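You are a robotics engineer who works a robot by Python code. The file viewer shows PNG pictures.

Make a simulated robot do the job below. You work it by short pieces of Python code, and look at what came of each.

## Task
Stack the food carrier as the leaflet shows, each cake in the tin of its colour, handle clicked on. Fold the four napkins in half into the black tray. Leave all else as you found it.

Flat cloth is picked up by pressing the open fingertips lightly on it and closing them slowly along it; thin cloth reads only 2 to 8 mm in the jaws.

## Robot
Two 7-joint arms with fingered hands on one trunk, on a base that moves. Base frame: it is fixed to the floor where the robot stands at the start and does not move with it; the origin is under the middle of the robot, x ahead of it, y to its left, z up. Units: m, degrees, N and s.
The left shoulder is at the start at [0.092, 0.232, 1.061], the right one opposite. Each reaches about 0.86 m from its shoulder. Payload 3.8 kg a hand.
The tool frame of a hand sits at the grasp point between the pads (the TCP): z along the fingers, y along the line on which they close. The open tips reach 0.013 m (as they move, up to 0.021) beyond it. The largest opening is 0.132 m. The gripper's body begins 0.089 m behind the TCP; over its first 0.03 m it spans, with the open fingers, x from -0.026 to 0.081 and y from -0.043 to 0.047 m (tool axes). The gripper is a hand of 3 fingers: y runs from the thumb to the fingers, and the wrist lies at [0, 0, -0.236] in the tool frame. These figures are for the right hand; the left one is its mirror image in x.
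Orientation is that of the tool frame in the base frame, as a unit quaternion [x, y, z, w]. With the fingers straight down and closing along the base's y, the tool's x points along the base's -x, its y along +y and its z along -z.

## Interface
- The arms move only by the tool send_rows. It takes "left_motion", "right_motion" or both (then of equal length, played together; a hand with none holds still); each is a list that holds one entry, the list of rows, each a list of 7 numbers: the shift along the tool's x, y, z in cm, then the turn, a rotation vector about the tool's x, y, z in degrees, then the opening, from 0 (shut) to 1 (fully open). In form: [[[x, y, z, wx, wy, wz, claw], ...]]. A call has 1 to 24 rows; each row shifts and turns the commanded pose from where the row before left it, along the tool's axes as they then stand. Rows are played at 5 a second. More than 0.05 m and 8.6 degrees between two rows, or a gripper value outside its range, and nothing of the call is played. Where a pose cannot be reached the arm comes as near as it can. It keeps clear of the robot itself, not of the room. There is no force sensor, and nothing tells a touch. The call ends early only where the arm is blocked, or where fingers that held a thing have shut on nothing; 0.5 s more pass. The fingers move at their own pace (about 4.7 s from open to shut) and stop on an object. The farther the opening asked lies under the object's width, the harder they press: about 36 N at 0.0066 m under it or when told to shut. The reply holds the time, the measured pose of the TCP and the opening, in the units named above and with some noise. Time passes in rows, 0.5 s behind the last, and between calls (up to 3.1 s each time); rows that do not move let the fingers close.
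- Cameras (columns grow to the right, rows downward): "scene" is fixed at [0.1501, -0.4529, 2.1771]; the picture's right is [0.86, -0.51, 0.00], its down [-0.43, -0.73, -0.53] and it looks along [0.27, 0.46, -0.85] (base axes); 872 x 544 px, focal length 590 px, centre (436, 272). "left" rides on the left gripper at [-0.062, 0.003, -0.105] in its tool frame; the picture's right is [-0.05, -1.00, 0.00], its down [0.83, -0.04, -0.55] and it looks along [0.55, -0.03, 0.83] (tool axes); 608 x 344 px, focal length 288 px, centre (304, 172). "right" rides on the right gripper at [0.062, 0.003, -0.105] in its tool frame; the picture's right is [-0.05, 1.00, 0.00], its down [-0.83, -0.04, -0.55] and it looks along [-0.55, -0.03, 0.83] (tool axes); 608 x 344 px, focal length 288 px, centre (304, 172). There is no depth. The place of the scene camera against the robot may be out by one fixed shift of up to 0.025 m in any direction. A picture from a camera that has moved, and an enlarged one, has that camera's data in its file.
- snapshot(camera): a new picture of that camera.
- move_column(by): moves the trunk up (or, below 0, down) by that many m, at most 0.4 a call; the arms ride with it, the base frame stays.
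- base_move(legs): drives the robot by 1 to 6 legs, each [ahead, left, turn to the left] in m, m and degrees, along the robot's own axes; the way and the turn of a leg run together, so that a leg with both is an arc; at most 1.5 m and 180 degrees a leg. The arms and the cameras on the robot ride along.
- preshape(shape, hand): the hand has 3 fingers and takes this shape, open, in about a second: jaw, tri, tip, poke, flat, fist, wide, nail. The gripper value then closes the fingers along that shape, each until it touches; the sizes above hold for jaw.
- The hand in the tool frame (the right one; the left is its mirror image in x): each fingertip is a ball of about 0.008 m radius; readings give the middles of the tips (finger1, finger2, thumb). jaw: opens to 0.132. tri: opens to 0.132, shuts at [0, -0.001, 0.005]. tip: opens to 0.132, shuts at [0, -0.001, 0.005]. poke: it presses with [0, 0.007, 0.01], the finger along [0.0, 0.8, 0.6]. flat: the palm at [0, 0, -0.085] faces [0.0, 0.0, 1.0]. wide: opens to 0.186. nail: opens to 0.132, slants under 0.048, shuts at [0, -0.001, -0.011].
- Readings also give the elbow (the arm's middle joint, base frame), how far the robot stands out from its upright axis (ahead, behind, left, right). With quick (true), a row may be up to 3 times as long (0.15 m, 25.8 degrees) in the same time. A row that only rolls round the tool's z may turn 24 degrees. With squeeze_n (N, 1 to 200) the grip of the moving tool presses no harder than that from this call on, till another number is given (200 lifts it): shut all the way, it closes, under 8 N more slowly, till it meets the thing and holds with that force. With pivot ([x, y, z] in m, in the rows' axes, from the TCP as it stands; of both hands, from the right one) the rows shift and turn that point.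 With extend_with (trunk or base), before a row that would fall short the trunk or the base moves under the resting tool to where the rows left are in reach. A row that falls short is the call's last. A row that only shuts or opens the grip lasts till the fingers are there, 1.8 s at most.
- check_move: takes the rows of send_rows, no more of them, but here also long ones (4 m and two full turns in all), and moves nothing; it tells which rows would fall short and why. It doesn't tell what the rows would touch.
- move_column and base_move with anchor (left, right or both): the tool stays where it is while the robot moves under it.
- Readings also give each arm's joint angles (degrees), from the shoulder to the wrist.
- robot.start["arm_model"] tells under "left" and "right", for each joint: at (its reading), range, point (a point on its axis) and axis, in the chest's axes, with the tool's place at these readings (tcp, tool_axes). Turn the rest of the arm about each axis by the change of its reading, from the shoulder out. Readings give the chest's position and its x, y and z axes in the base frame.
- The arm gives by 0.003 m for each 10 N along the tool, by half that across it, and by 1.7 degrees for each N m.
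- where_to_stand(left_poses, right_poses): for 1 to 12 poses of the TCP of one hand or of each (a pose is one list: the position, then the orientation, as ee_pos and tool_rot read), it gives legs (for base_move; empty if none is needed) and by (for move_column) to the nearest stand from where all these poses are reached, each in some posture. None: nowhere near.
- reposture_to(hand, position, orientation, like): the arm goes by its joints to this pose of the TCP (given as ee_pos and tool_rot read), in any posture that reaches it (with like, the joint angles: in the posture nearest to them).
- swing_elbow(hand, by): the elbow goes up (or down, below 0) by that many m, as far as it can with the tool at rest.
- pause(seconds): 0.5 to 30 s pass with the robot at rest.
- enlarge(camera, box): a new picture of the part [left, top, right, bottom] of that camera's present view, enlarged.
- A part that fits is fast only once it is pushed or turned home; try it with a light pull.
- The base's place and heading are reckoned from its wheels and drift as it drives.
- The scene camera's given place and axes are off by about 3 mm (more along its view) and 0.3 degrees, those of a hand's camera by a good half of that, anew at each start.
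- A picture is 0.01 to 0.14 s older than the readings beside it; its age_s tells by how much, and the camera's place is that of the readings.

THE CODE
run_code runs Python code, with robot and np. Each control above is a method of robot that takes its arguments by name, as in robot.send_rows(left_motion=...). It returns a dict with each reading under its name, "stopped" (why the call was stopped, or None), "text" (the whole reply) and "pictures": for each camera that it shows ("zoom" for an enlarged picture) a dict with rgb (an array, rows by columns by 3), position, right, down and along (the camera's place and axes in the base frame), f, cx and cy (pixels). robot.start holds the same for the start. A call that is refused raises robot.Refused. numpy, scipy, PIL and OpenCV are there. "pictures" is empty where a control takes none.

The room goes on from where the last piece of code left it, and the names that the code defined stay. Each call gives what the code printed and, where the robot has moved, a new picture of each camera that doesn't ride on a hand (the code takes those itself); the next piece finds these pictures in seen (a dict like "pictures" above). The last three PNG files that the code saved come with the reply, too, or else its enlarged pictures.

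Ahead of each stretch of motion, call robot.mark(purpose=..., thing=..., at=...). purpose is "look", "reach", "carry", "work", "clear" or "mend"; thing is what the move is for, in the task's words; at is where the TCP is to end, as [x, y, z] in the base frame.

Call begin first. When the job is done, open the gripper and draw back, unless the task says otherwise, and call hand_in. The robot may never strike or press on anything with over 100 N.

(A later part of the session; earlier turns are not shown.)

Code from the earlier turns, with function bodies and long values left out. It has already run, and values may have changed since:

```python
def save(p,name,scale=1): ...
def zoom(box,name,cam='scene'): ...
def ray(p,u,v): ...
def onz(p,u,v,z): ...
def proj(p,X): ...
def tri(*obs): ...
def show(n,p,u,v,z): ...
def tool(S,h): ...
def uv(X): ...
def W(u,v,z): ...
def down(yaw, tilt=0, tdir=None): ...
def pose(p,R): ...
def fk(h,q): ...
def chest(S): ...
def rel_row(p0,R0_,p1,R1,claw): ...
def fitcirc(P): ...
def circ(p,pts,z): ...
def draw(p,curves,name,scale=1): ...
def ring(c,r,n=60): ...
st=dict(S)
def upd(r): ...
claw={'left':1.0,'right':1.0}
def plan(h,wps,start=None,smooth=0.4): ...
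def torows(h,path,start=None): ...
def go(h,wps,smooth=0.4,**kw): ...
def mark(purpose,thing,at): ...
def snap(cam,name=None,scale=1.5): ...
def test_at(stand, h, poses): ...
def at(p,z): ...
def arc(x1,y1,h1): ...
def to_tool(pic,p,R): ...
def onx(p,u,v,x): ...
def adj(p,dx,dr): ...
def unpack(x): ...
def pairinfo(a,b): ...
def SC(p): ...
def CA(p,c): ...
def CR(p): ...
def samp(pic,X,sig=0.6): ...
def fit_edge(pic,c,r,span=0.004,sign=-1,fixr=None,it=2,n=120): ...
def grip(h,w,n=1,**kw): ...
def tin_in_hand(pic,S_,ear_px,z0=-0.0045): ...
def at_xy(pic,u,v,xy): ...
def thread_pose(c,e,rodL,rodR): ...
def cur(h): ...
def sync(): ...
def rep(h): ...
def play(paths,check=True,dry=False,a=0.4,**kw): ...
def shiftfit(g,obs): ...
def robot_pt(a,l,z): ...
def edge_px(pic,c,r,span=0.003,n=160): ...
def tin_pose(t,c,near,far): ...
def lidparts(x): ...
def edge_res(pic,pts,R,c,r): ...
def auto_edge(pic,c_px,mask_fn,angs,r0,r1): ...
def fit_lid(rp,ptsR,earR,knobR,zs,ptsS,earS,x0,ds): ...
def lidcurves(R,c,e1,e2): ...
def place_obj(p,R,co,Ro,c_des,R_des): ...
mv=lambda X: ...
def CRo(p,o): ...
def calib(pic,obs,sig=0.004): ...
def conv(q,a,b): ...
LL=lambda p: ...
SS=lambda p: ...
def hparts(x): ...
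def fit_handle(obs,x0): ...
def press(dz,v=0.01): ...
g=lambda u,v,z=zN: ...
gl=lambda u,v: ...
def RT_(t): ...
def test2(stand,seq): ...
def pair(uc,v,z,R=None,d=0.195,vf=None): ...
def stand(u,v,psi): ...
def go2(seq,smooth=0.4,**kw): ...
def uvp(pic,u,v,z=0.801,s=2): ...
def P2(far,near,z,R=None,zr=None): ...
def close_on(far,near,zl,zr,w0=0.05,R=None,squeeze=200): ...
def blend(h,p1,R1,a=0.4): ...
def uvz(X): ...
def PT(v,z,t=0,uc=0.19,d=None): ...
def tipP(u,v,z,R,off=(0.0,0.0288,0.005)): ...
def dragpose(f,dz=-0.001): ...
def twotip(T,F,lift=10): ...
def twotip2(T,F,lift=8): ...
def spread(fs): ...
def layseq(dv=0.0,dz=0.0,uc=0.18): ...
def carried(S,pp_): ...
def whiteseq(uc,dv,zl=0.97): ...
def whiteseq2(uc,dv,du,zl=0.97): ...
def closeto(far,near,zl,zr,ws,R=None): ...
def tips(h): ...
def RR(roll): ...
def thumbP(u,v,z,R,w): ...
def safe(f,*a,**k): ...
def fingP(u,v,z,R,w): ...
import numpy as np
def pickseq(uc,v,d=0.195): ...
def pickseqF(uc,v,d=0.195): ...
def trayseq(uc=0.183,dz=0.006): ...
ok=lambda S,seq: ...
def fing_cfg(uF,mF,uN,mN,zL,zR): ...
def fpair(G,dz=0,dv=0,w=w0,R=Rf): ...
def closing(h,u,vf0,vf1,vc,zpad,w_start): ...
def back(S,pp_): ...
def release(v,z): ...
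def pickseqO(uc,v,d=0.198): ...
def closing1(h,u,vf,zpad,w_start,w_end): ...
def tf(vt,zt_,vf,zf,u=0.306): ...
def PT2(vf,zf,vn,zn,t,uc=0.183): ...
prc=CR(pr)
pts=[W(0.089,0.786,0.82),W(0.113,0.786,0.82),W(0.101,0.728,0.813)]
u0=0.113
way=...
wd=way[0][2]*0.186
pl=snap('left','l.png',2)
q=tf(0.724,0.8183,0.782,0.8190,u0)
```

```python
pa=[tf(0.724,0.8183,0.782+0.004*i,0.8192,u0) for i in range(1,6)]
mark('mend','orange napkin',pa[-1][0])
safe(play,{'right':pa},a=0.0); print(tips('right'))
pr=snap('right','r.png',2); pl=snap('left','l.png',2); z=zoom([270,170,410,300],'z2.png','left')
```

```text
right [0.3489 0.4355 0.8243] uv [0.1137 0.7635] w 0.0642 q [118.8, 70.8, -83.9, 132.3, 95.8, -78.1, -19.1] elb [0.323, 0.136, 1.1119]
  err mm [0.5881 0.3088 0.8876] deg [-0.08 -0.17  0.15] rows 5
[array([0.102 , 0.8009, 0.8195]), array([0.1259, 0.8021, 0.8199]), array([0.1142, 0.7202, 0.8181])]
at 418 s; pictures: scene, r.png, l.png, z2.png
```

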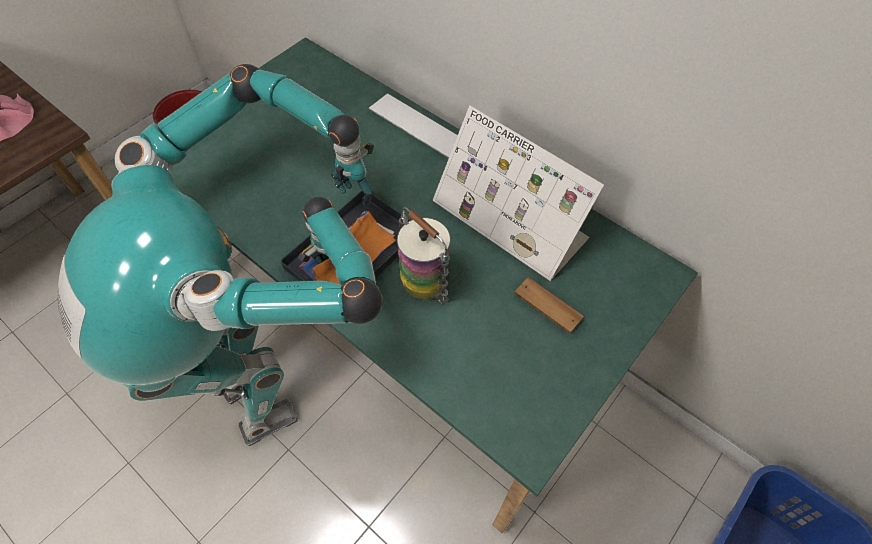

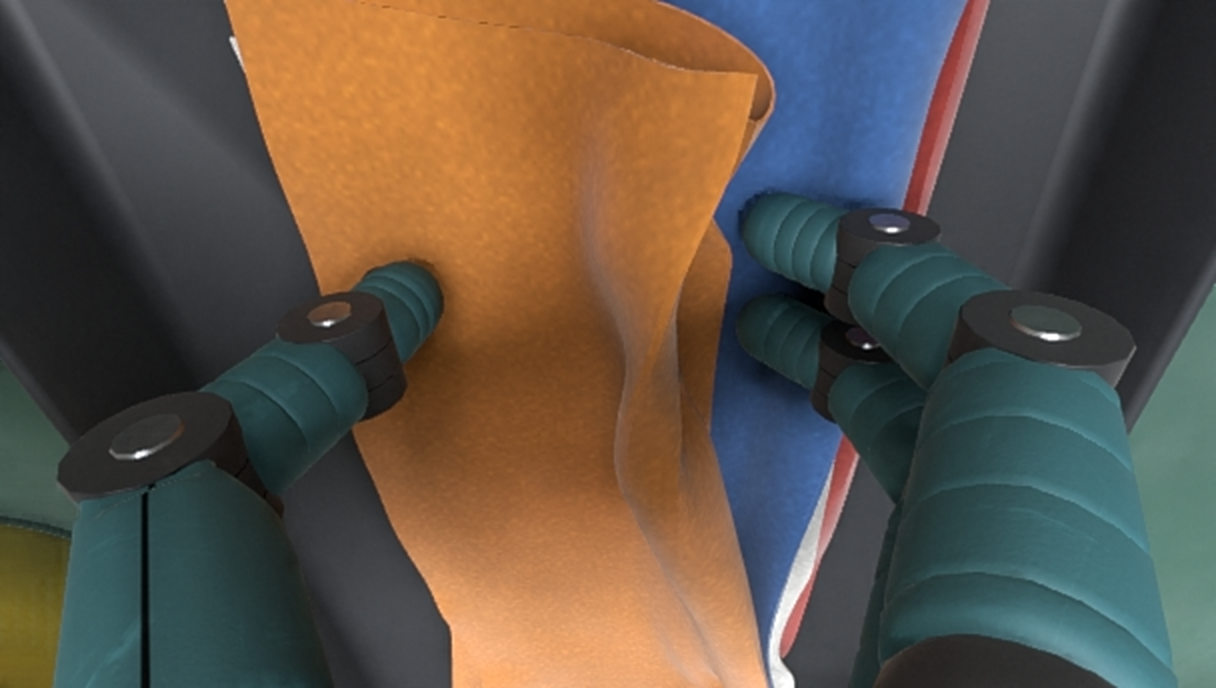

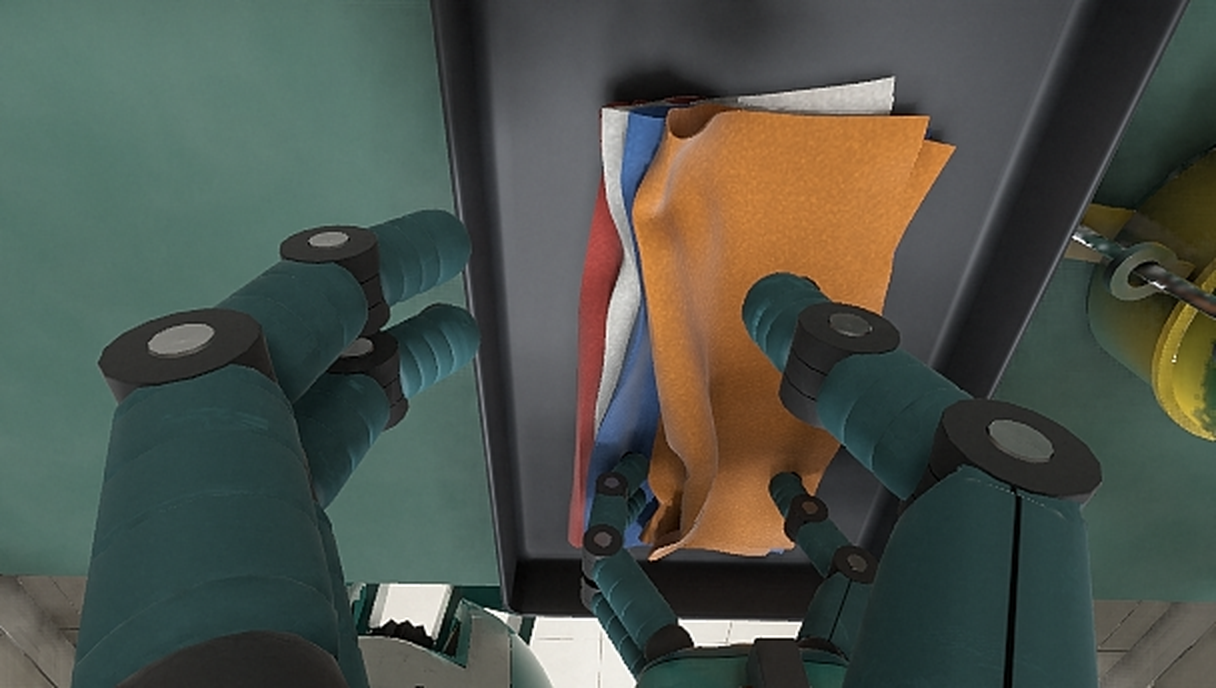

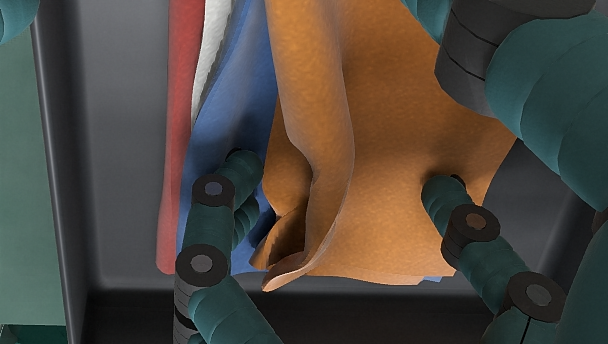

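```python
prc=CR(pr); print('B',[uvp(prc,*q,0.817).round(4).tolist() for q in [(730,262),(720,350),(712,430)]],'edge',uvp(prc,320,290,0.813))
way=[tf(0.721,0.824,0.802,0.828,u0),tf(0.721,0.828,0.796,0.833,u0),tf(0.721,0.828,0.789,0.833,u0),tf(0.721,0.828,0.783,0.831,u0),tf(0.720,0.827,0.778,0.828,u0),tf(0.718,0.823,0.776,0.823,u0),tf(0.718,0.8178,0.776,0.8168,u0),tf(0.718,0.8178,0.776,0.8168,u0)]
way[5]=(way[5][0],way[5][1],way[4][2]); way[6]=(way[6][0],way[6][1],way[4][2]); way[7]=way[6]
mark('mend','orange napkin',way[-1][0])
safe(play,{'right':way},a=0.0); print(tips('right'))
pr=snap('right','r.png',2); z=zoom([270,170,410,300],'z2.png','left')
```

```text
B [[0.1071, 0.7885], [0.1298, 0.7876], [0.1549, 0.7869]] edge [0.1104 0.6975]
right [0.3538 0.4201 0.8235] uv [0.1132 0.7473] w 0.0398 q [118.1, 72.6, -83.7, 132.3, 95.4, -79.4, -20.9] elb [0.3162, 0.127, 1.111]
  err mm [ 0.2637 -0.0797  1.5475] deg [-0.17 -0.08  0.15] rows 8
[array([0.1008, 0.774 , 0.818 ]), array([0.1245, 0.7756, 0.8189]), array([0.1134, 0.7185, 0.8191])]
at 420 s; pictures: scene, r.png, z2.png
```

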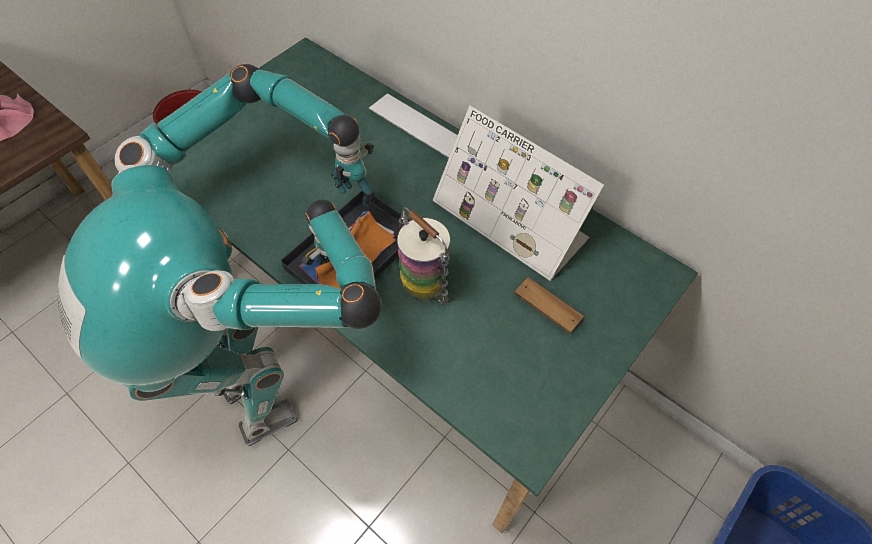

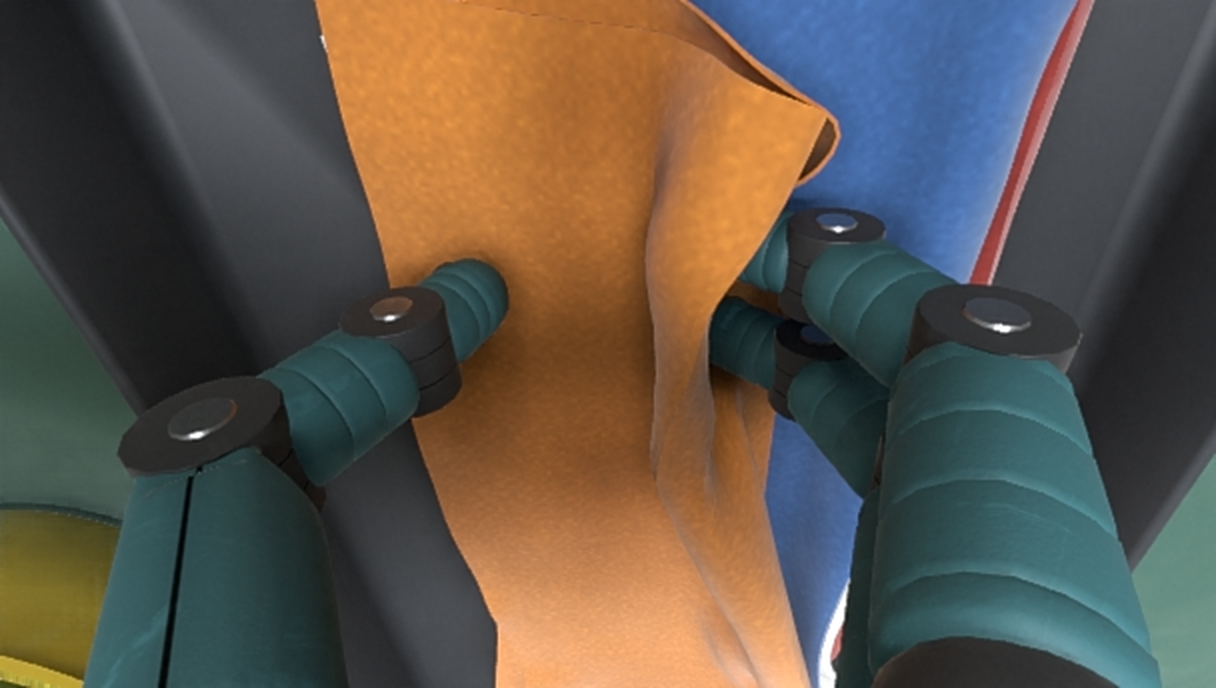

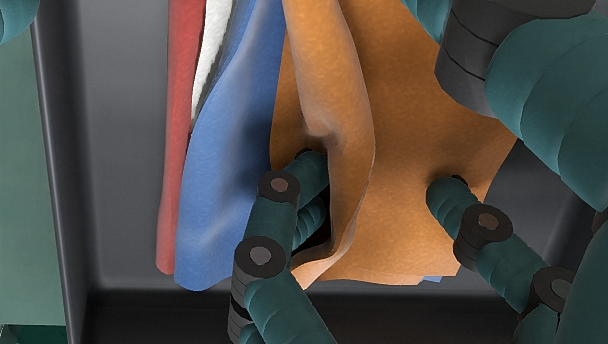

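```python
pa=[tf(0.719,0.8180,0.777+0.004*i,0.8166,u0) for i in range(1,5)]
safe(play,{'right':pa},a=0.0); print(tips('right'))
pr=snap('right','r.png',2); z=zoom([270,170,410,300],'z2.png','left')
```

```text
right [0.3507 0.4295 0.823 ] uv [0.1134 0.7572] w 0.0533 q [118.2, 71.0, -83.5, 132.3, 95.2, -79.4, -19.2] elb [0.322, 0.135, 1.11]
  err mm [0.1324 0.7902 1.0507] deg [0.41 0.08 0.04] rows 4
[array([0.1016, 0.7937, 0.8185]), array([0.1253, 0.7922, 0.8177]), array([0.1139, 0.7239, 0.8199])]
at 421 s; pictures: scene, r.png, z2.png
```

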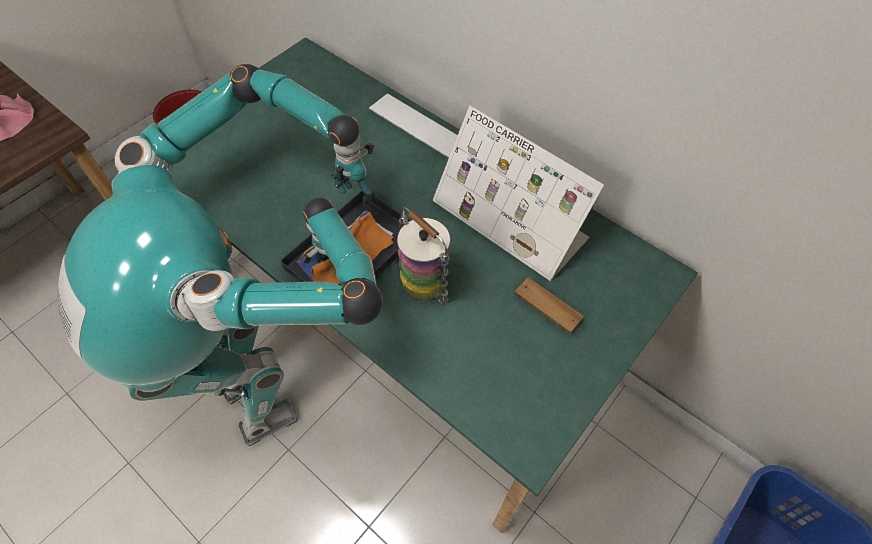

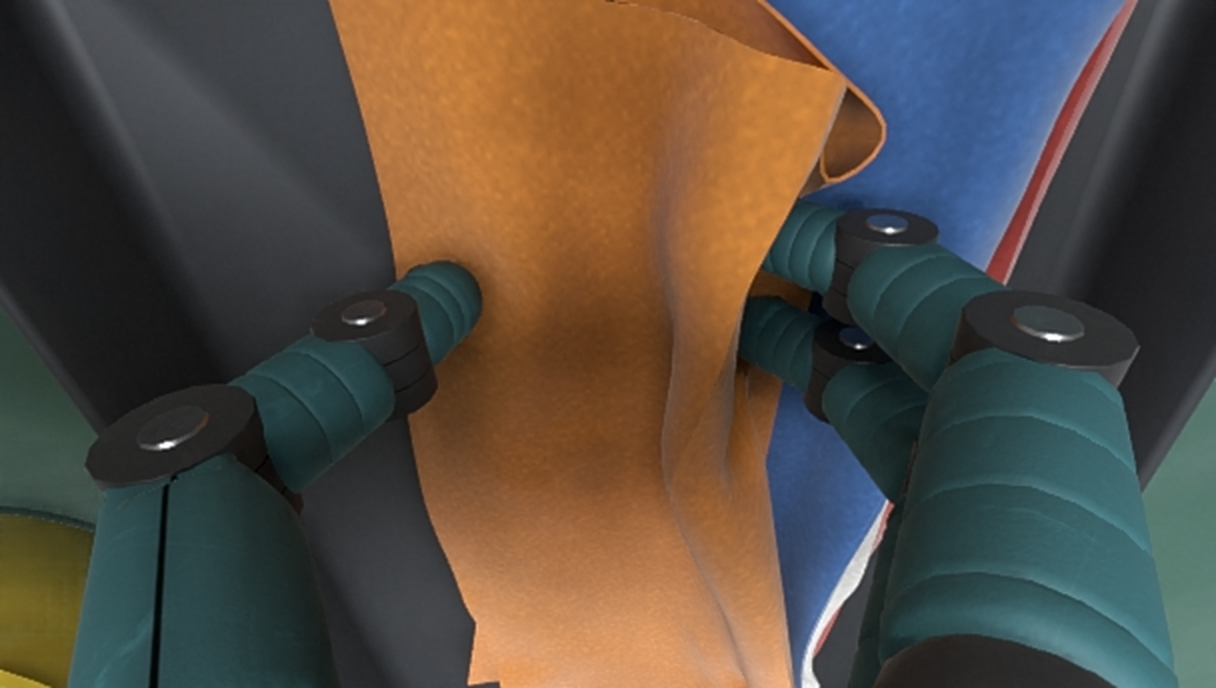

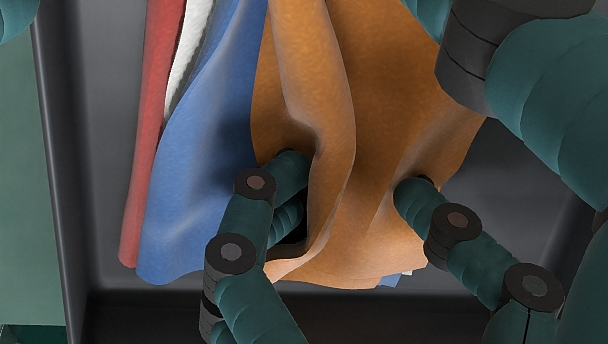

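```python
RV_=RR(0.0); uA=0.107
pa=[(W(0.113,0.758,0.828),RV_,0.053/0.186),(W(0.111,0.760,0.834),RV_,0.050/0.186)]
for w in np.arange(0.044,0.013,-0.006): pa.append((W(uA,0.7925-0.008-w/2+(-0.002 if w<0.02 else 0),0.8355),RV_,w/0.186))
pa+=[(W(uA,0.779,0.8355),RV_,0.0)]*3
mark('mend','orange napkin',pa[-1][0])
safe(play,{'right':pa},a=0.0,squeeze_n=12); print(tips('right'))
pr=snap('right','r.png',2); z=zoom([270,170,410,300],'z2.png','left')
```

```text
right [0.3376 0.4479 0.8353] uv [0.1071 0.7789] w 0.0 q [121.8, 67.9, -83.6, 133.3, 97.5, -79.9, -14.8] elb [0.3319, 0.152, 1.1199]
  err mm [ 0.0944 -0.087  -0.2   ] deg [0.11 0.02 0.04] rows 11
[array([0.0951, 0.7868, 0.8289]), array([0.1194, 0.7851, 0.8278]), array([0.1071, 0.7722, 0.8305])]
at 424 s; pictures: scene, r.png, z2.png
```

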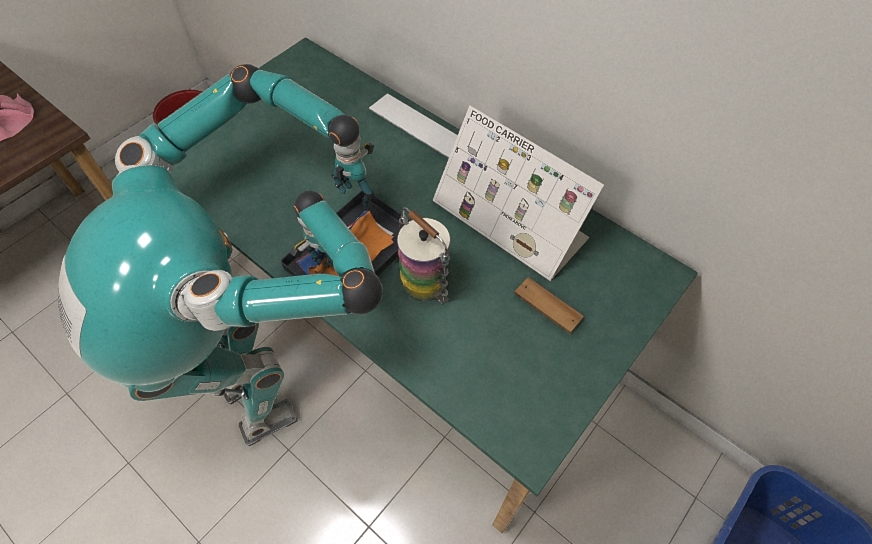

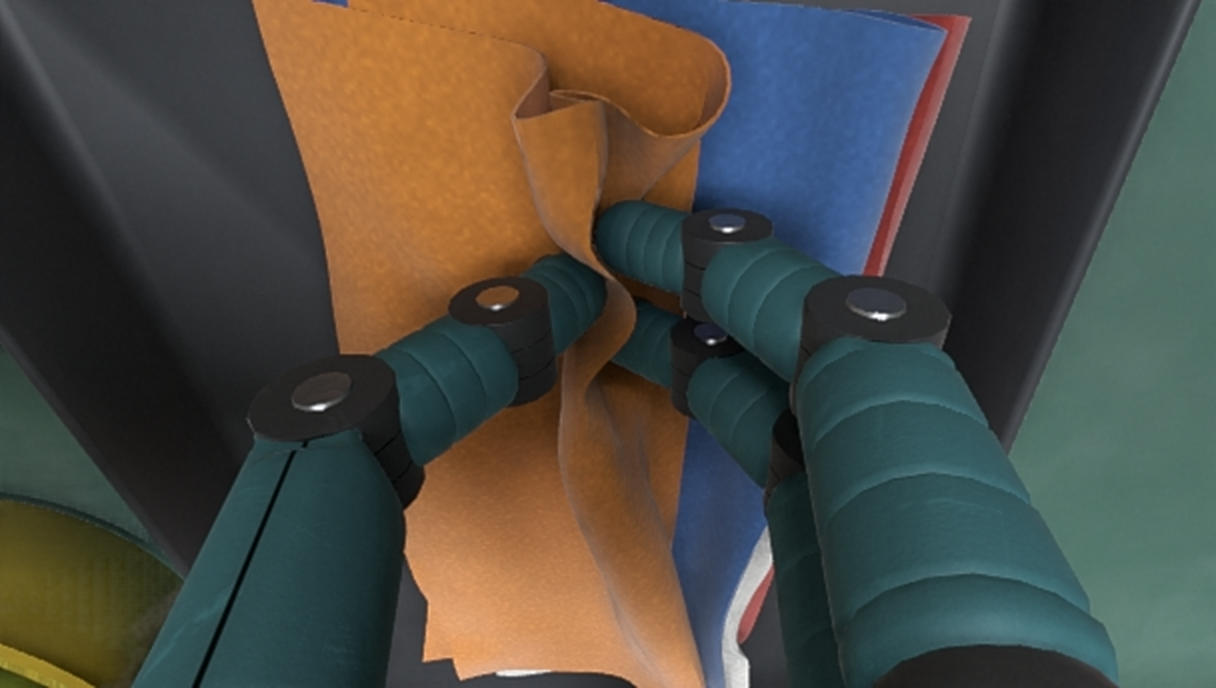

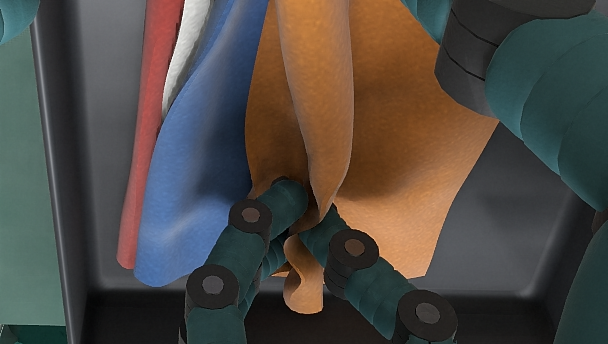

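```python
mark('mend','orange napkin',W(uA,0.752,0.878))
safe(go,'right',[(W(uA,0.773,0.853),RV_,0.0,0.04),(W(uA,0.763,0.868),RV_,0.0,0.04),(W(uA,0.752,0.878),RV_,0.0,0.04)],smooth=0.2,squeeze_n=12)
pr=snap('right','r.png',2); pl=snap('left','l.png',2); z=zoom([270,170,430,320],'z2.png','left')
```

```text
right [0.3465 0.4224 0.8782] uv [0.1071 0.7519] w 0.0 q [124.7, 74.5, -79.7, 132.4, 104.5, -83.9, -21.3] elb [0.308, 0.1259, 1.138]
  err mm [ 0.1198 -0.0872  0.2   ] deg [ 0.13 -0.09  0.04] rows 8
at 426 s; pictures: scene, r.png, l.png, z2.png
```

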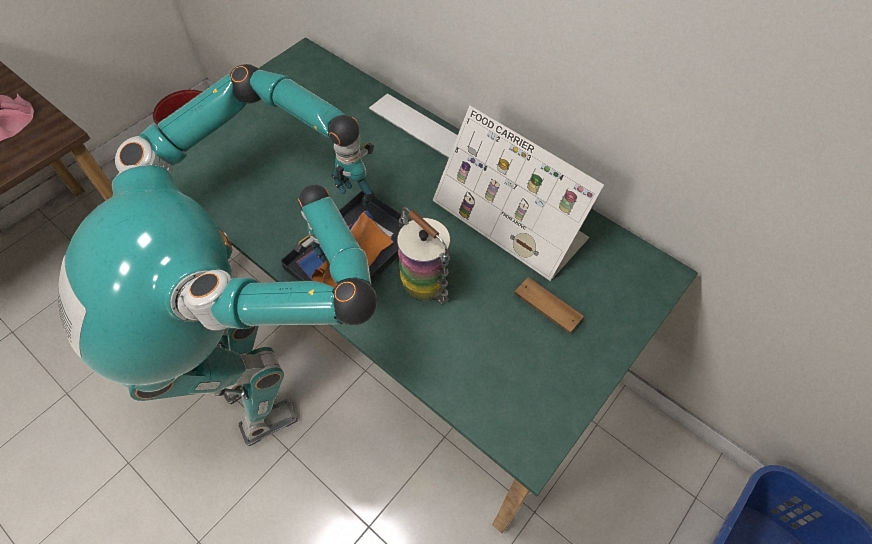

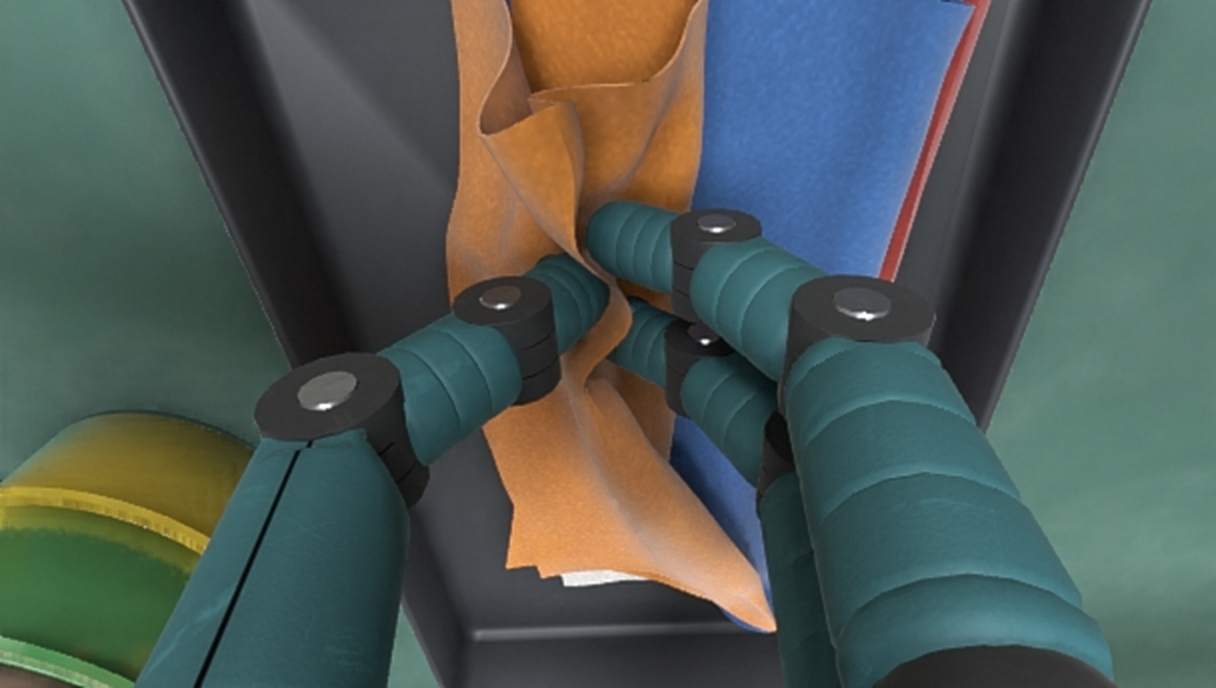

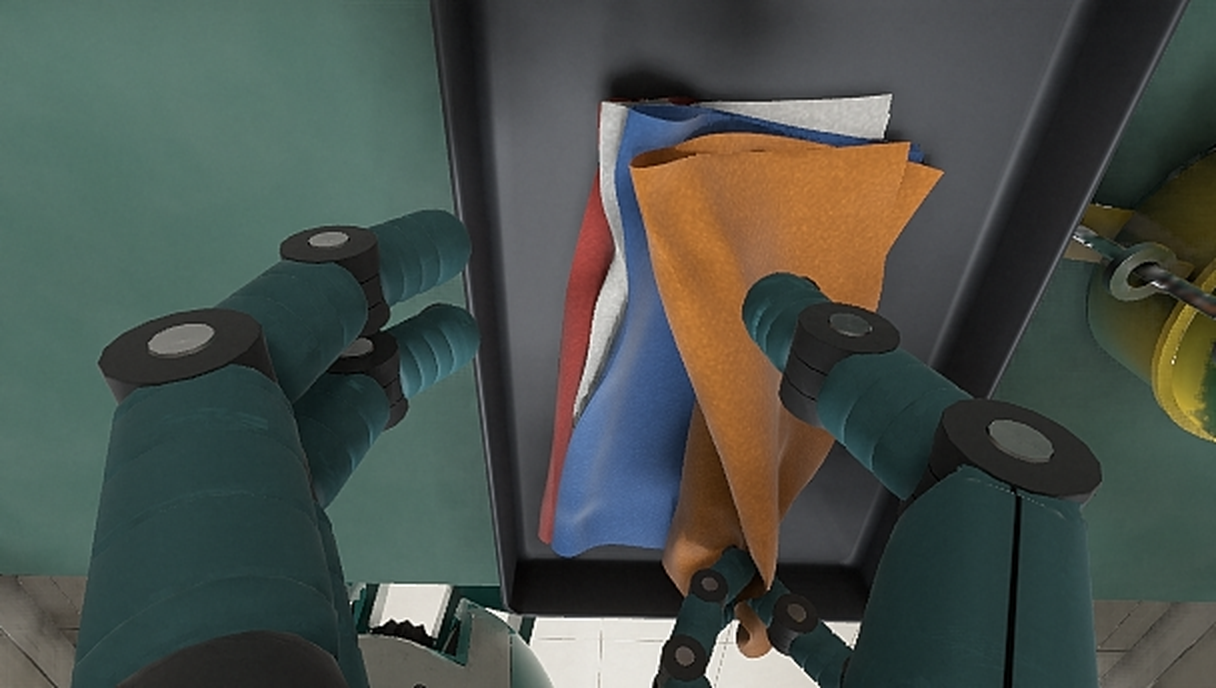

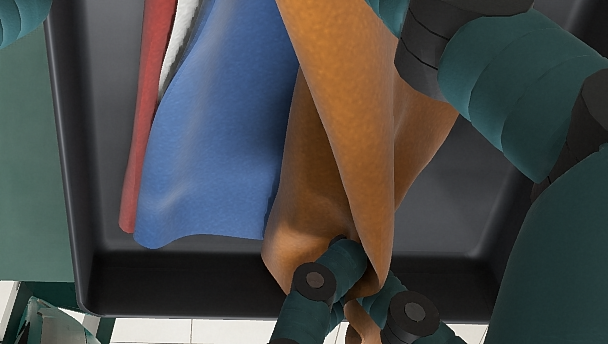

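```python
print(st['clock'],st['right_width'])
RV_=RR(0.0)
mark('mend','orange napkin',W(0.100,0.802,0.846))
safe(go,'right',[(W(0.106,0.772,0.877),RV_,0.0,0.05),(W(0.104,0.790,0.866),RV_,0.0,0.05),(W(0.101,0.800,0.852),RV_,0.0,0.04)],smooth=0.2,squeeze_n=12)
pr=snap('right','r.png',2); pl=snap('left','l.png',2); z=zoom([250,170,410,320],'z2.png','left')
```

```text
426.3 0.0
right [0.3248 0.4661 0.8517] uv [0.101  0.8003] w 0.0 q [124.6, 64.8, -82.2, 133.6, 100.4, -80.9, -10.8] elb [0.34, 0.1701, 1.1289]
  err mm [-0.1365  0.252  -0.3   ] deg [0.09 0.13 0.04] rows 8
at 428 s; pictures: scene, r.png, l.png, z2.png
```

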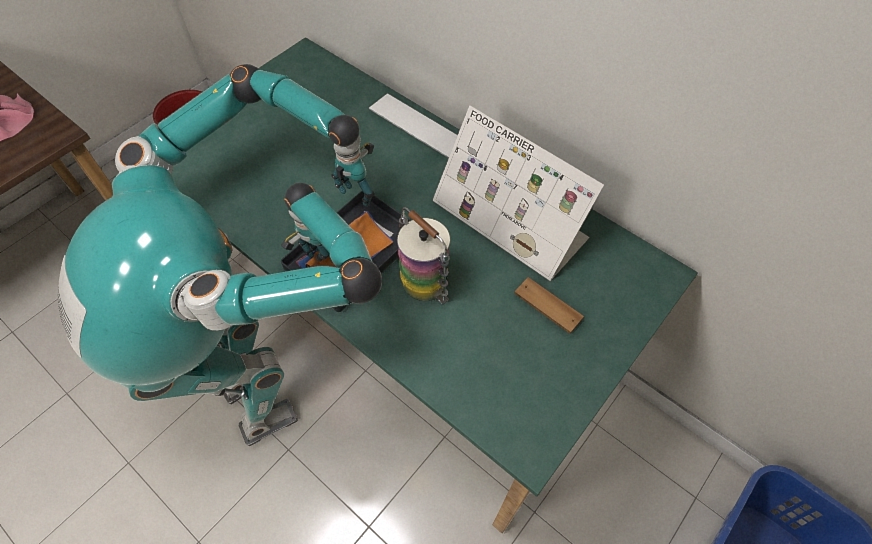

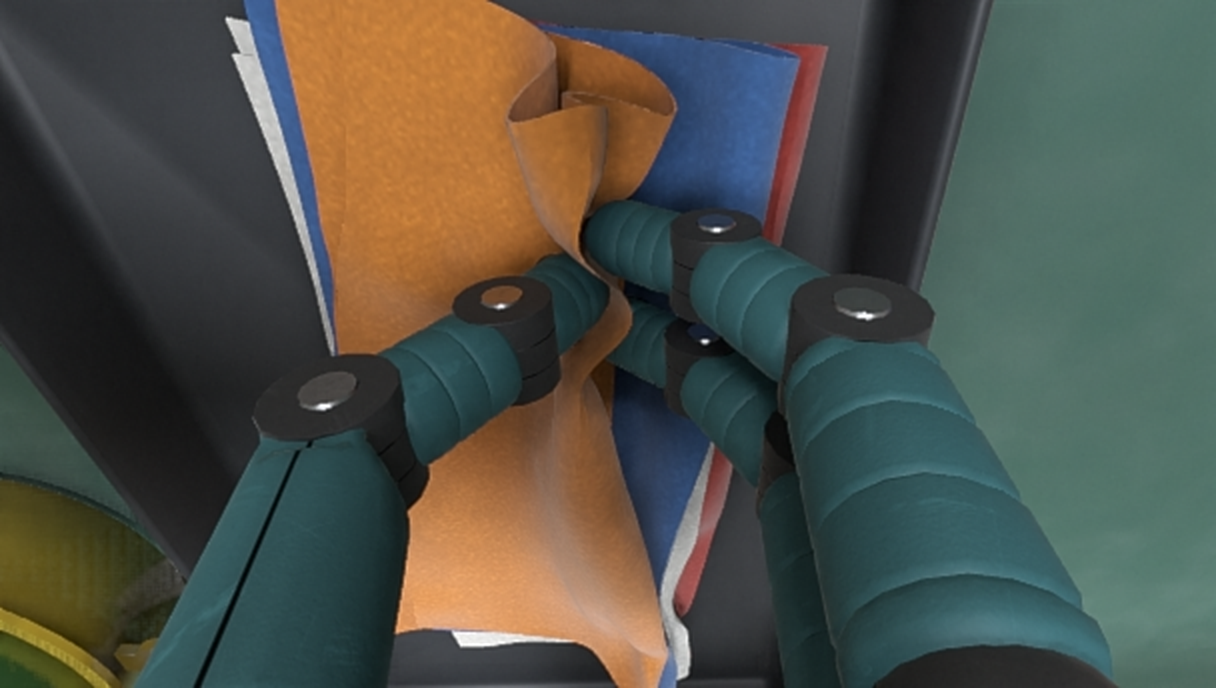

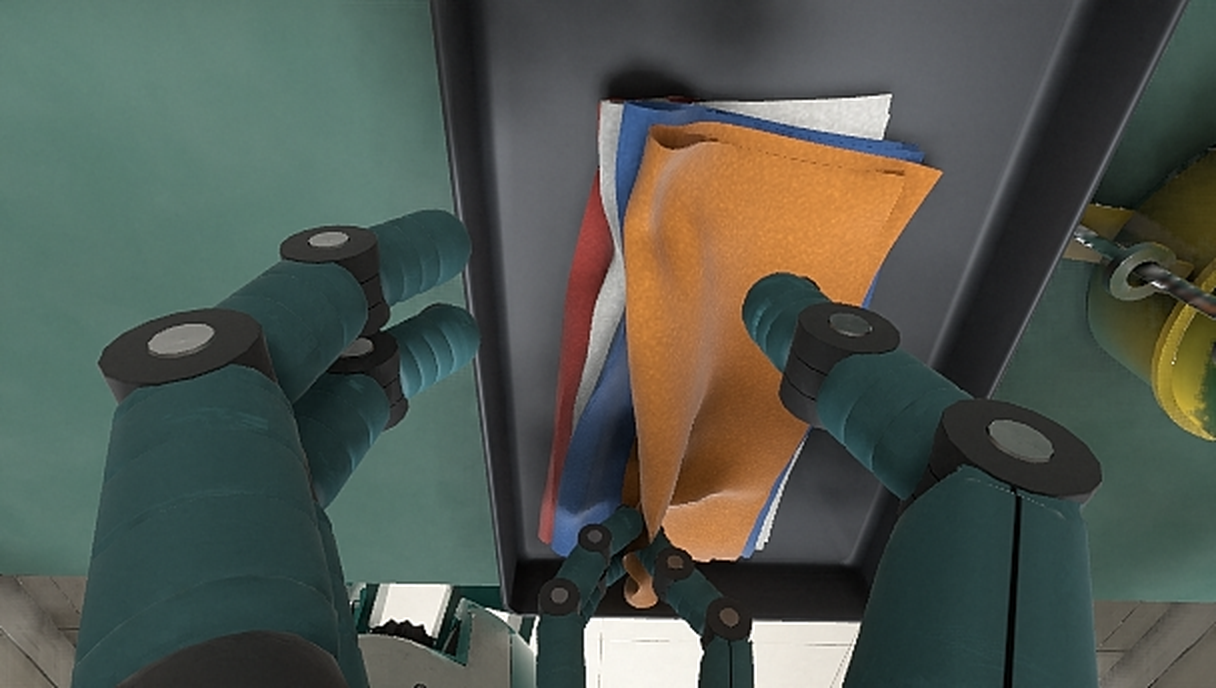

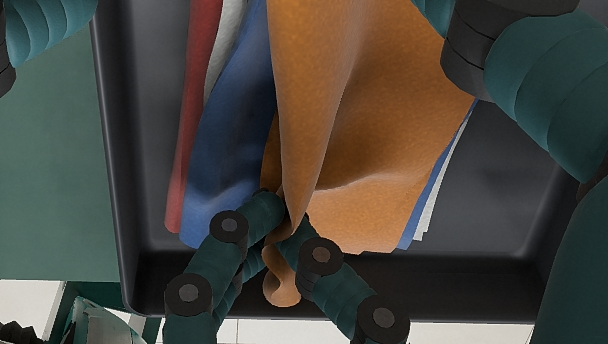

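```python
mark('mend','orange napkin',W(0.10,0.81,0.92))
pa=[(W(0.101,0.799,0.853),RV_,0.014/0.186),(W(0.101,0.800,0.854),RV_,0.020/0.186),(W(0.101,0.802,0.856),RV_,0.027/0.186),(W(0.101,0.804,0.860),RV_,0.034/0.186),(W(0.101,0.806,0.868),RV_,0.04/0.186),(W(0.10,0.808,0.885),RV_,0.04/0.186),(W(0.10,0.81,0.905),RV_,0.04/0.186)]
safe(play,{'right':pa})
pr=snap('right','r.png',2); pl=snap('left','l.png',2); z=zoom([250,170,410,320],'z2.png','left')
```

```text
right [0.3203 0.4753 0.9048] uv [0.0997 0.8105] w 0.0411 q [130.0, 64.6, -77.1, 131.3, 109.1, -85.4, -11.2] elb [0.335, 0.1762, 1.1552]
  err mm [-0.4052  0.3363 -0.2   ] deg [0.11 0.02 0.15] rows 7
at 430 s; pictures: scene, r.png, l.png, z2.png
```

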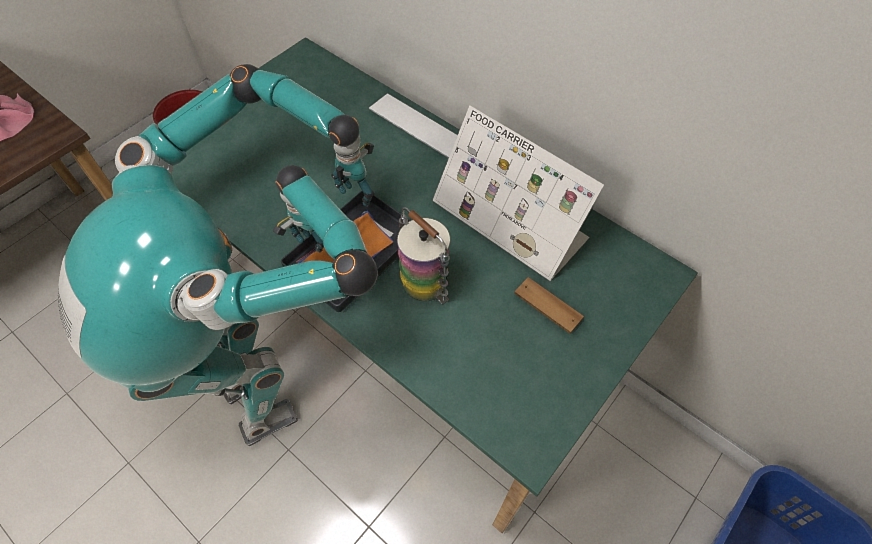

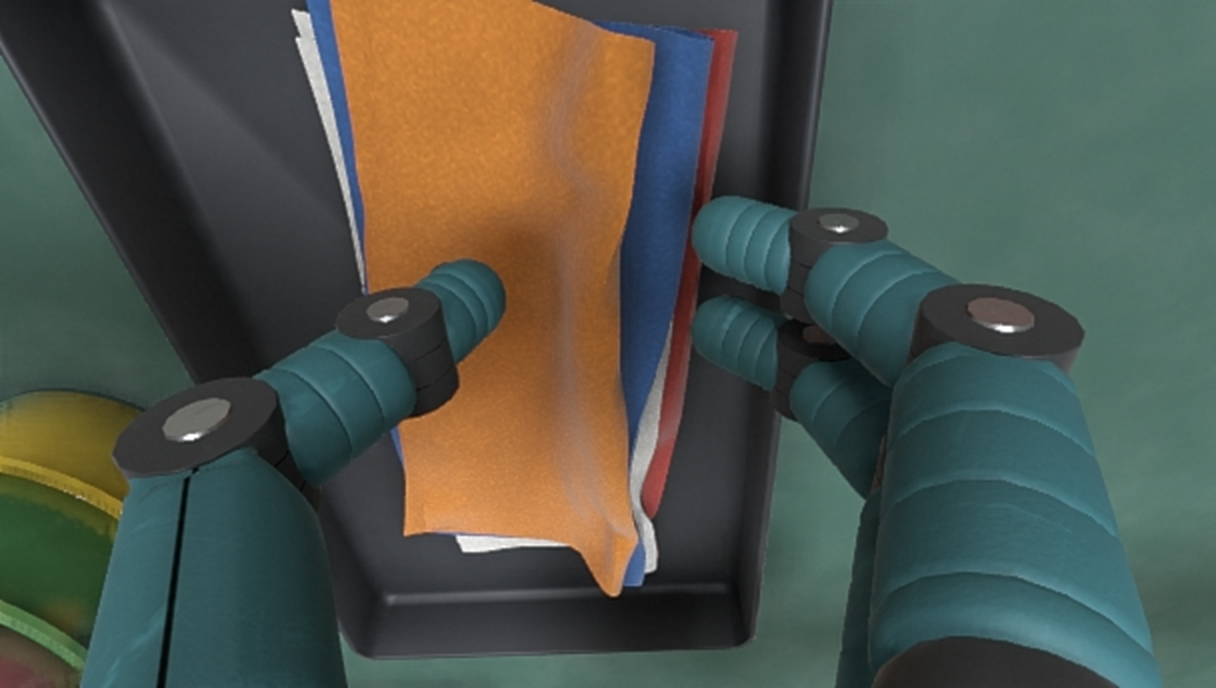

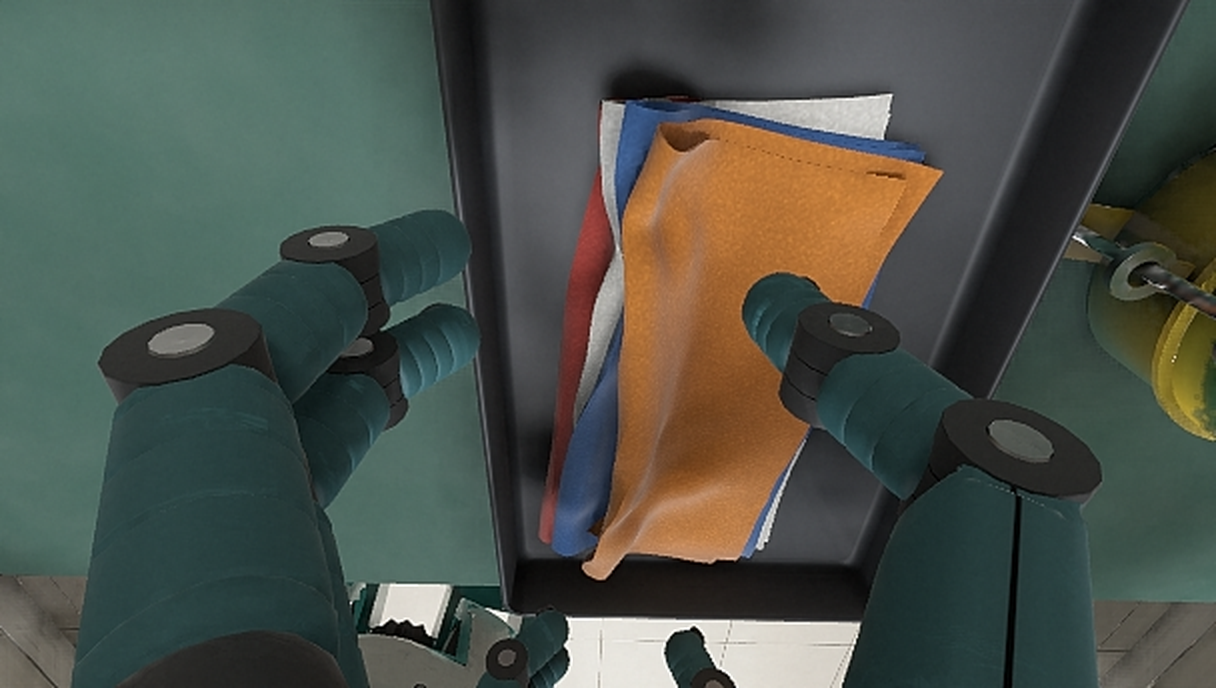

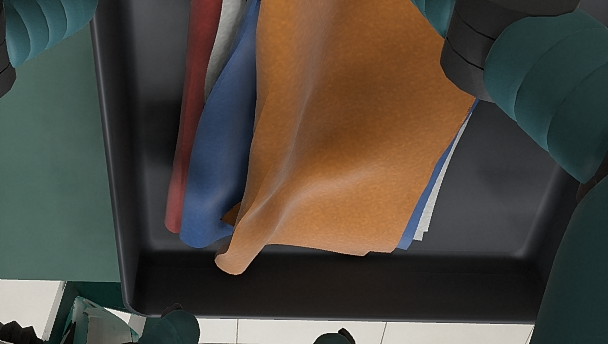

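```python
prc=CR(pr)
for nm,a,b in [('A corner',(601,578),(654,42)),('far fold',(660,127),(614,596)),('lower far',(942,171),(403,535))]:
    X,e=tri((pl,a[0]/2,a[1]/2),(prc,b[0]/2,b[1]/2)); print(nm,uvz(X),e)
print('A line z=.835',[uvp(prc,*q,0.835).round(4).tolist() for q in [(645,110),(632,190),(620,260),(620,350),(630,450)]])
print('free edge',[uvp(prc,*q,0.813).round(4).tolist() for q in [(330,2),(350,130),(367,280),(400,450)]])
print('near corners',uvp(pl,740,560,0.813),uvp(pl,712,563,0.815),'upper far',uvp(pl,905,180,0.815))
z1=zoom([240,0,400,110],'z1.png','right'); z3=zoom([275,185,405,305],'z3.png')
```

```text
A corner [0.0566 0.8175 0.8418] [0.0051, 0.0051]
far fold [0.2965 0.8027 0.8421] [0.0017, 0.0017]
lower far [0.2798 0.6925 0.8154] [0.0001, 0.0001]
A line z=.835 [[0.0741, 0.8203], [0.0973, 0.8159], [0.1207, 0.8112], [0.1566, 0.8098], [0.2066, 0.8118]]
free edge [[0.0438, 0.7292], [0.0799, 0.7243], [0.1345, 0.7143], [0.2227, 0.7046]]
near corners [0.0372 0.7259] [0.0362 0.7435] upper far [0.2756 0.7054]
at 430 s; pictures: z1.png, z3.png
```

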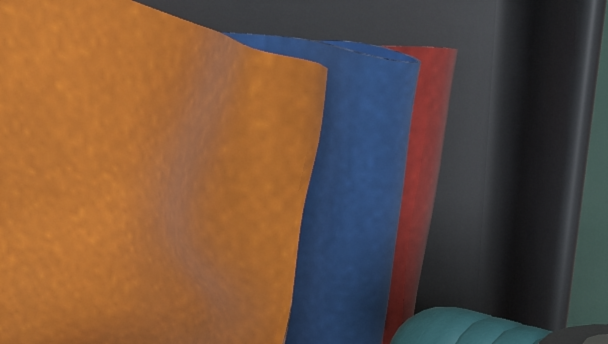

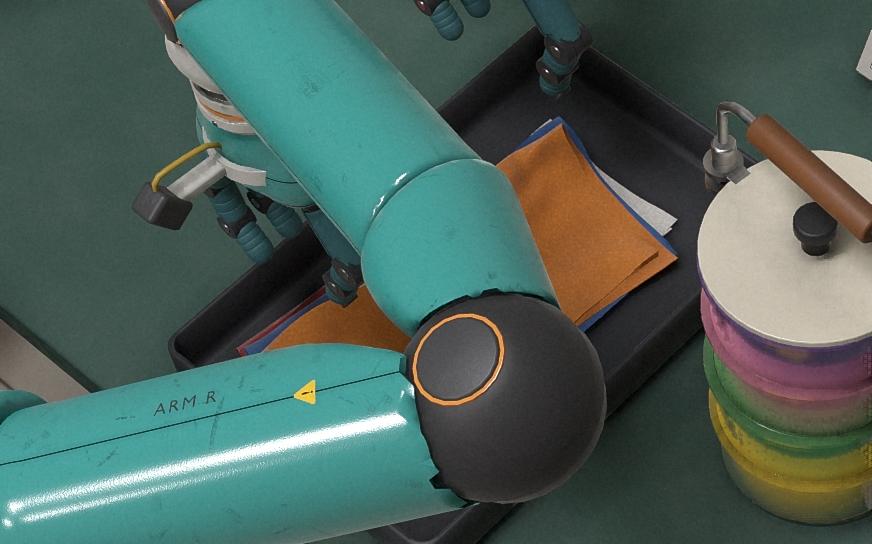

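```python
p=snap('scene','sc.png',2)
pr=snap('right','r.png',2)
pl=snap('left','l.png',2)
print(cur('left'),cur('right'))
```

```text
(array([0.4866, 0.5435, 0.9297]), Rotation.from_matrix(array([[-0.9441, -0.3297,  0.0012],
                            [-0.3297,  0.9441, -0.0022],
                            [-0.0004, -0.0025, -1.    ]]))) (array([0.3205, 0.4751, 0.9049]), Rotation.from_matrix(array([[-0.9441, -0.3297, -0.0001],
                            [-0.3297,  0.9441,  0.0008],
                            [-0.0001,  0.0008, -1.    ]])))
at 430 s; pictures: sc.png, r.png, l.png
```

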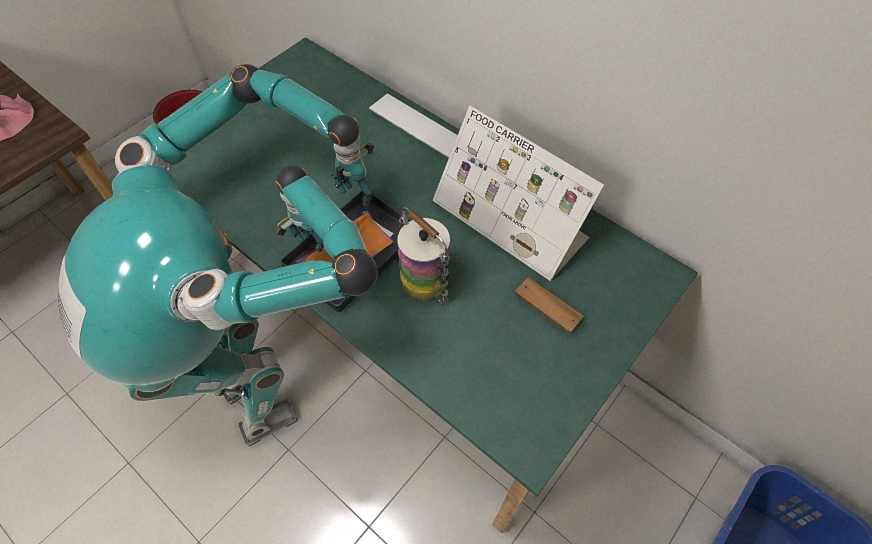

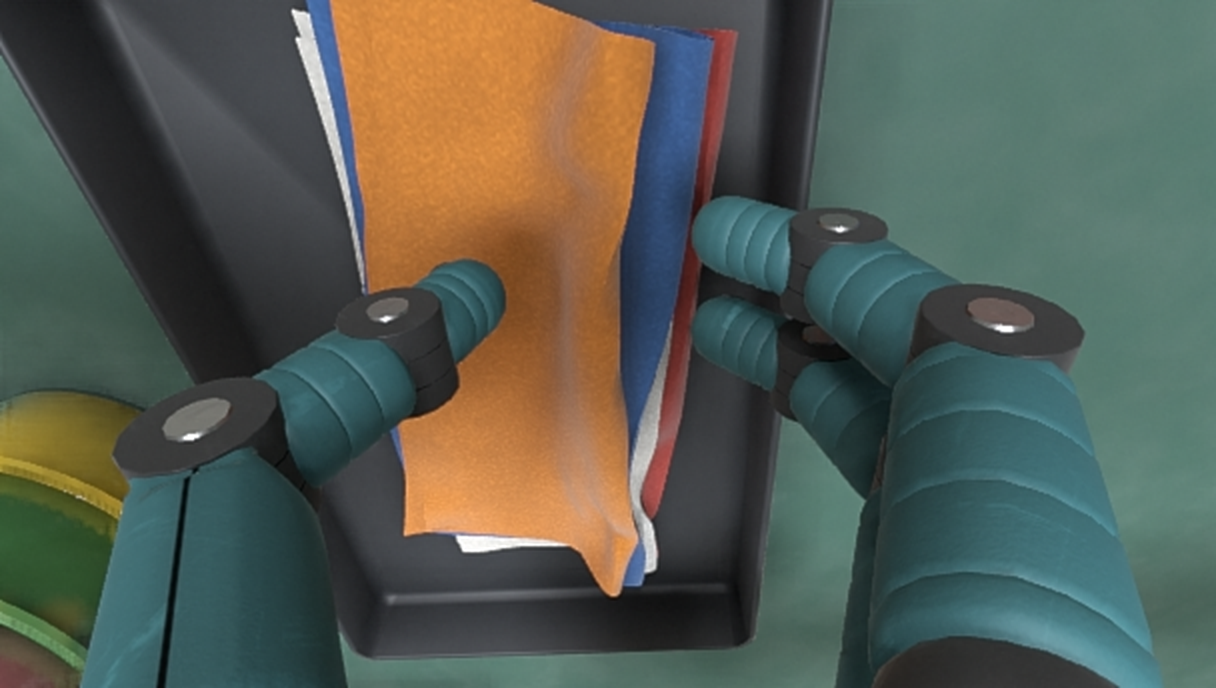

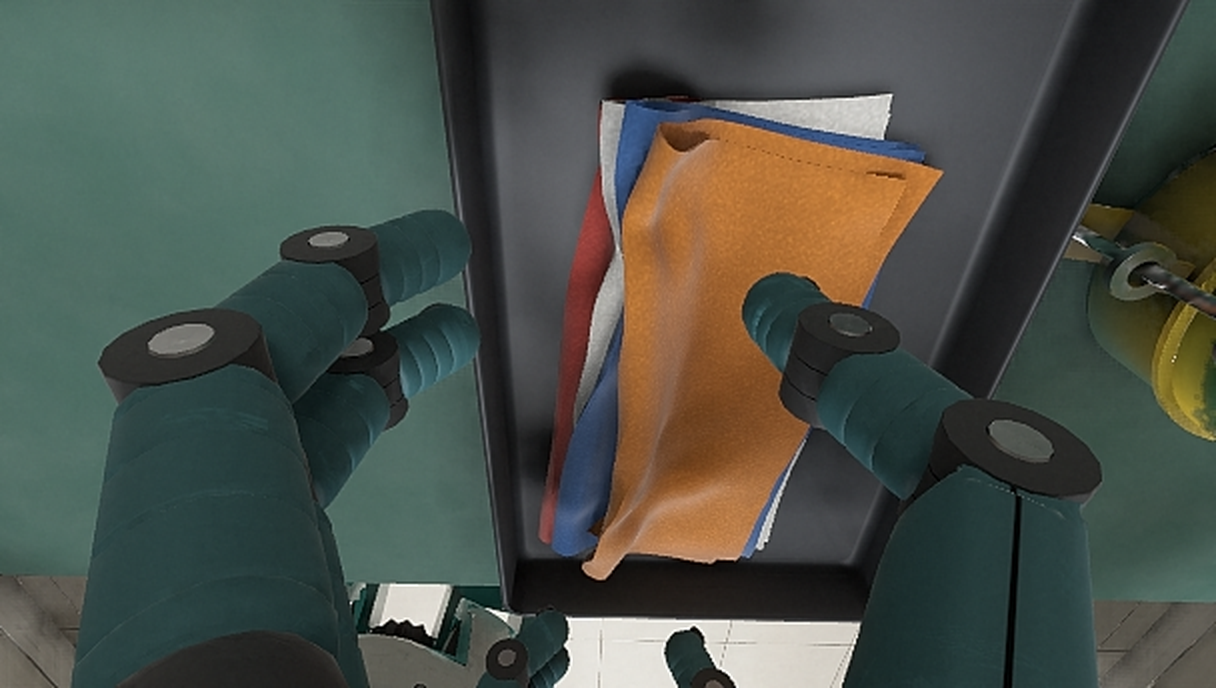

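```python
z1=zoom([180,200,380,320],'z1.png','right')
z2=zoom([250,200,420,310],'z2.png','left')
z3=zoom([280,30,490,150],'z3.png','left')
```

```text
at 430 s; pictures: z1.png, z2.png, z3.png
```

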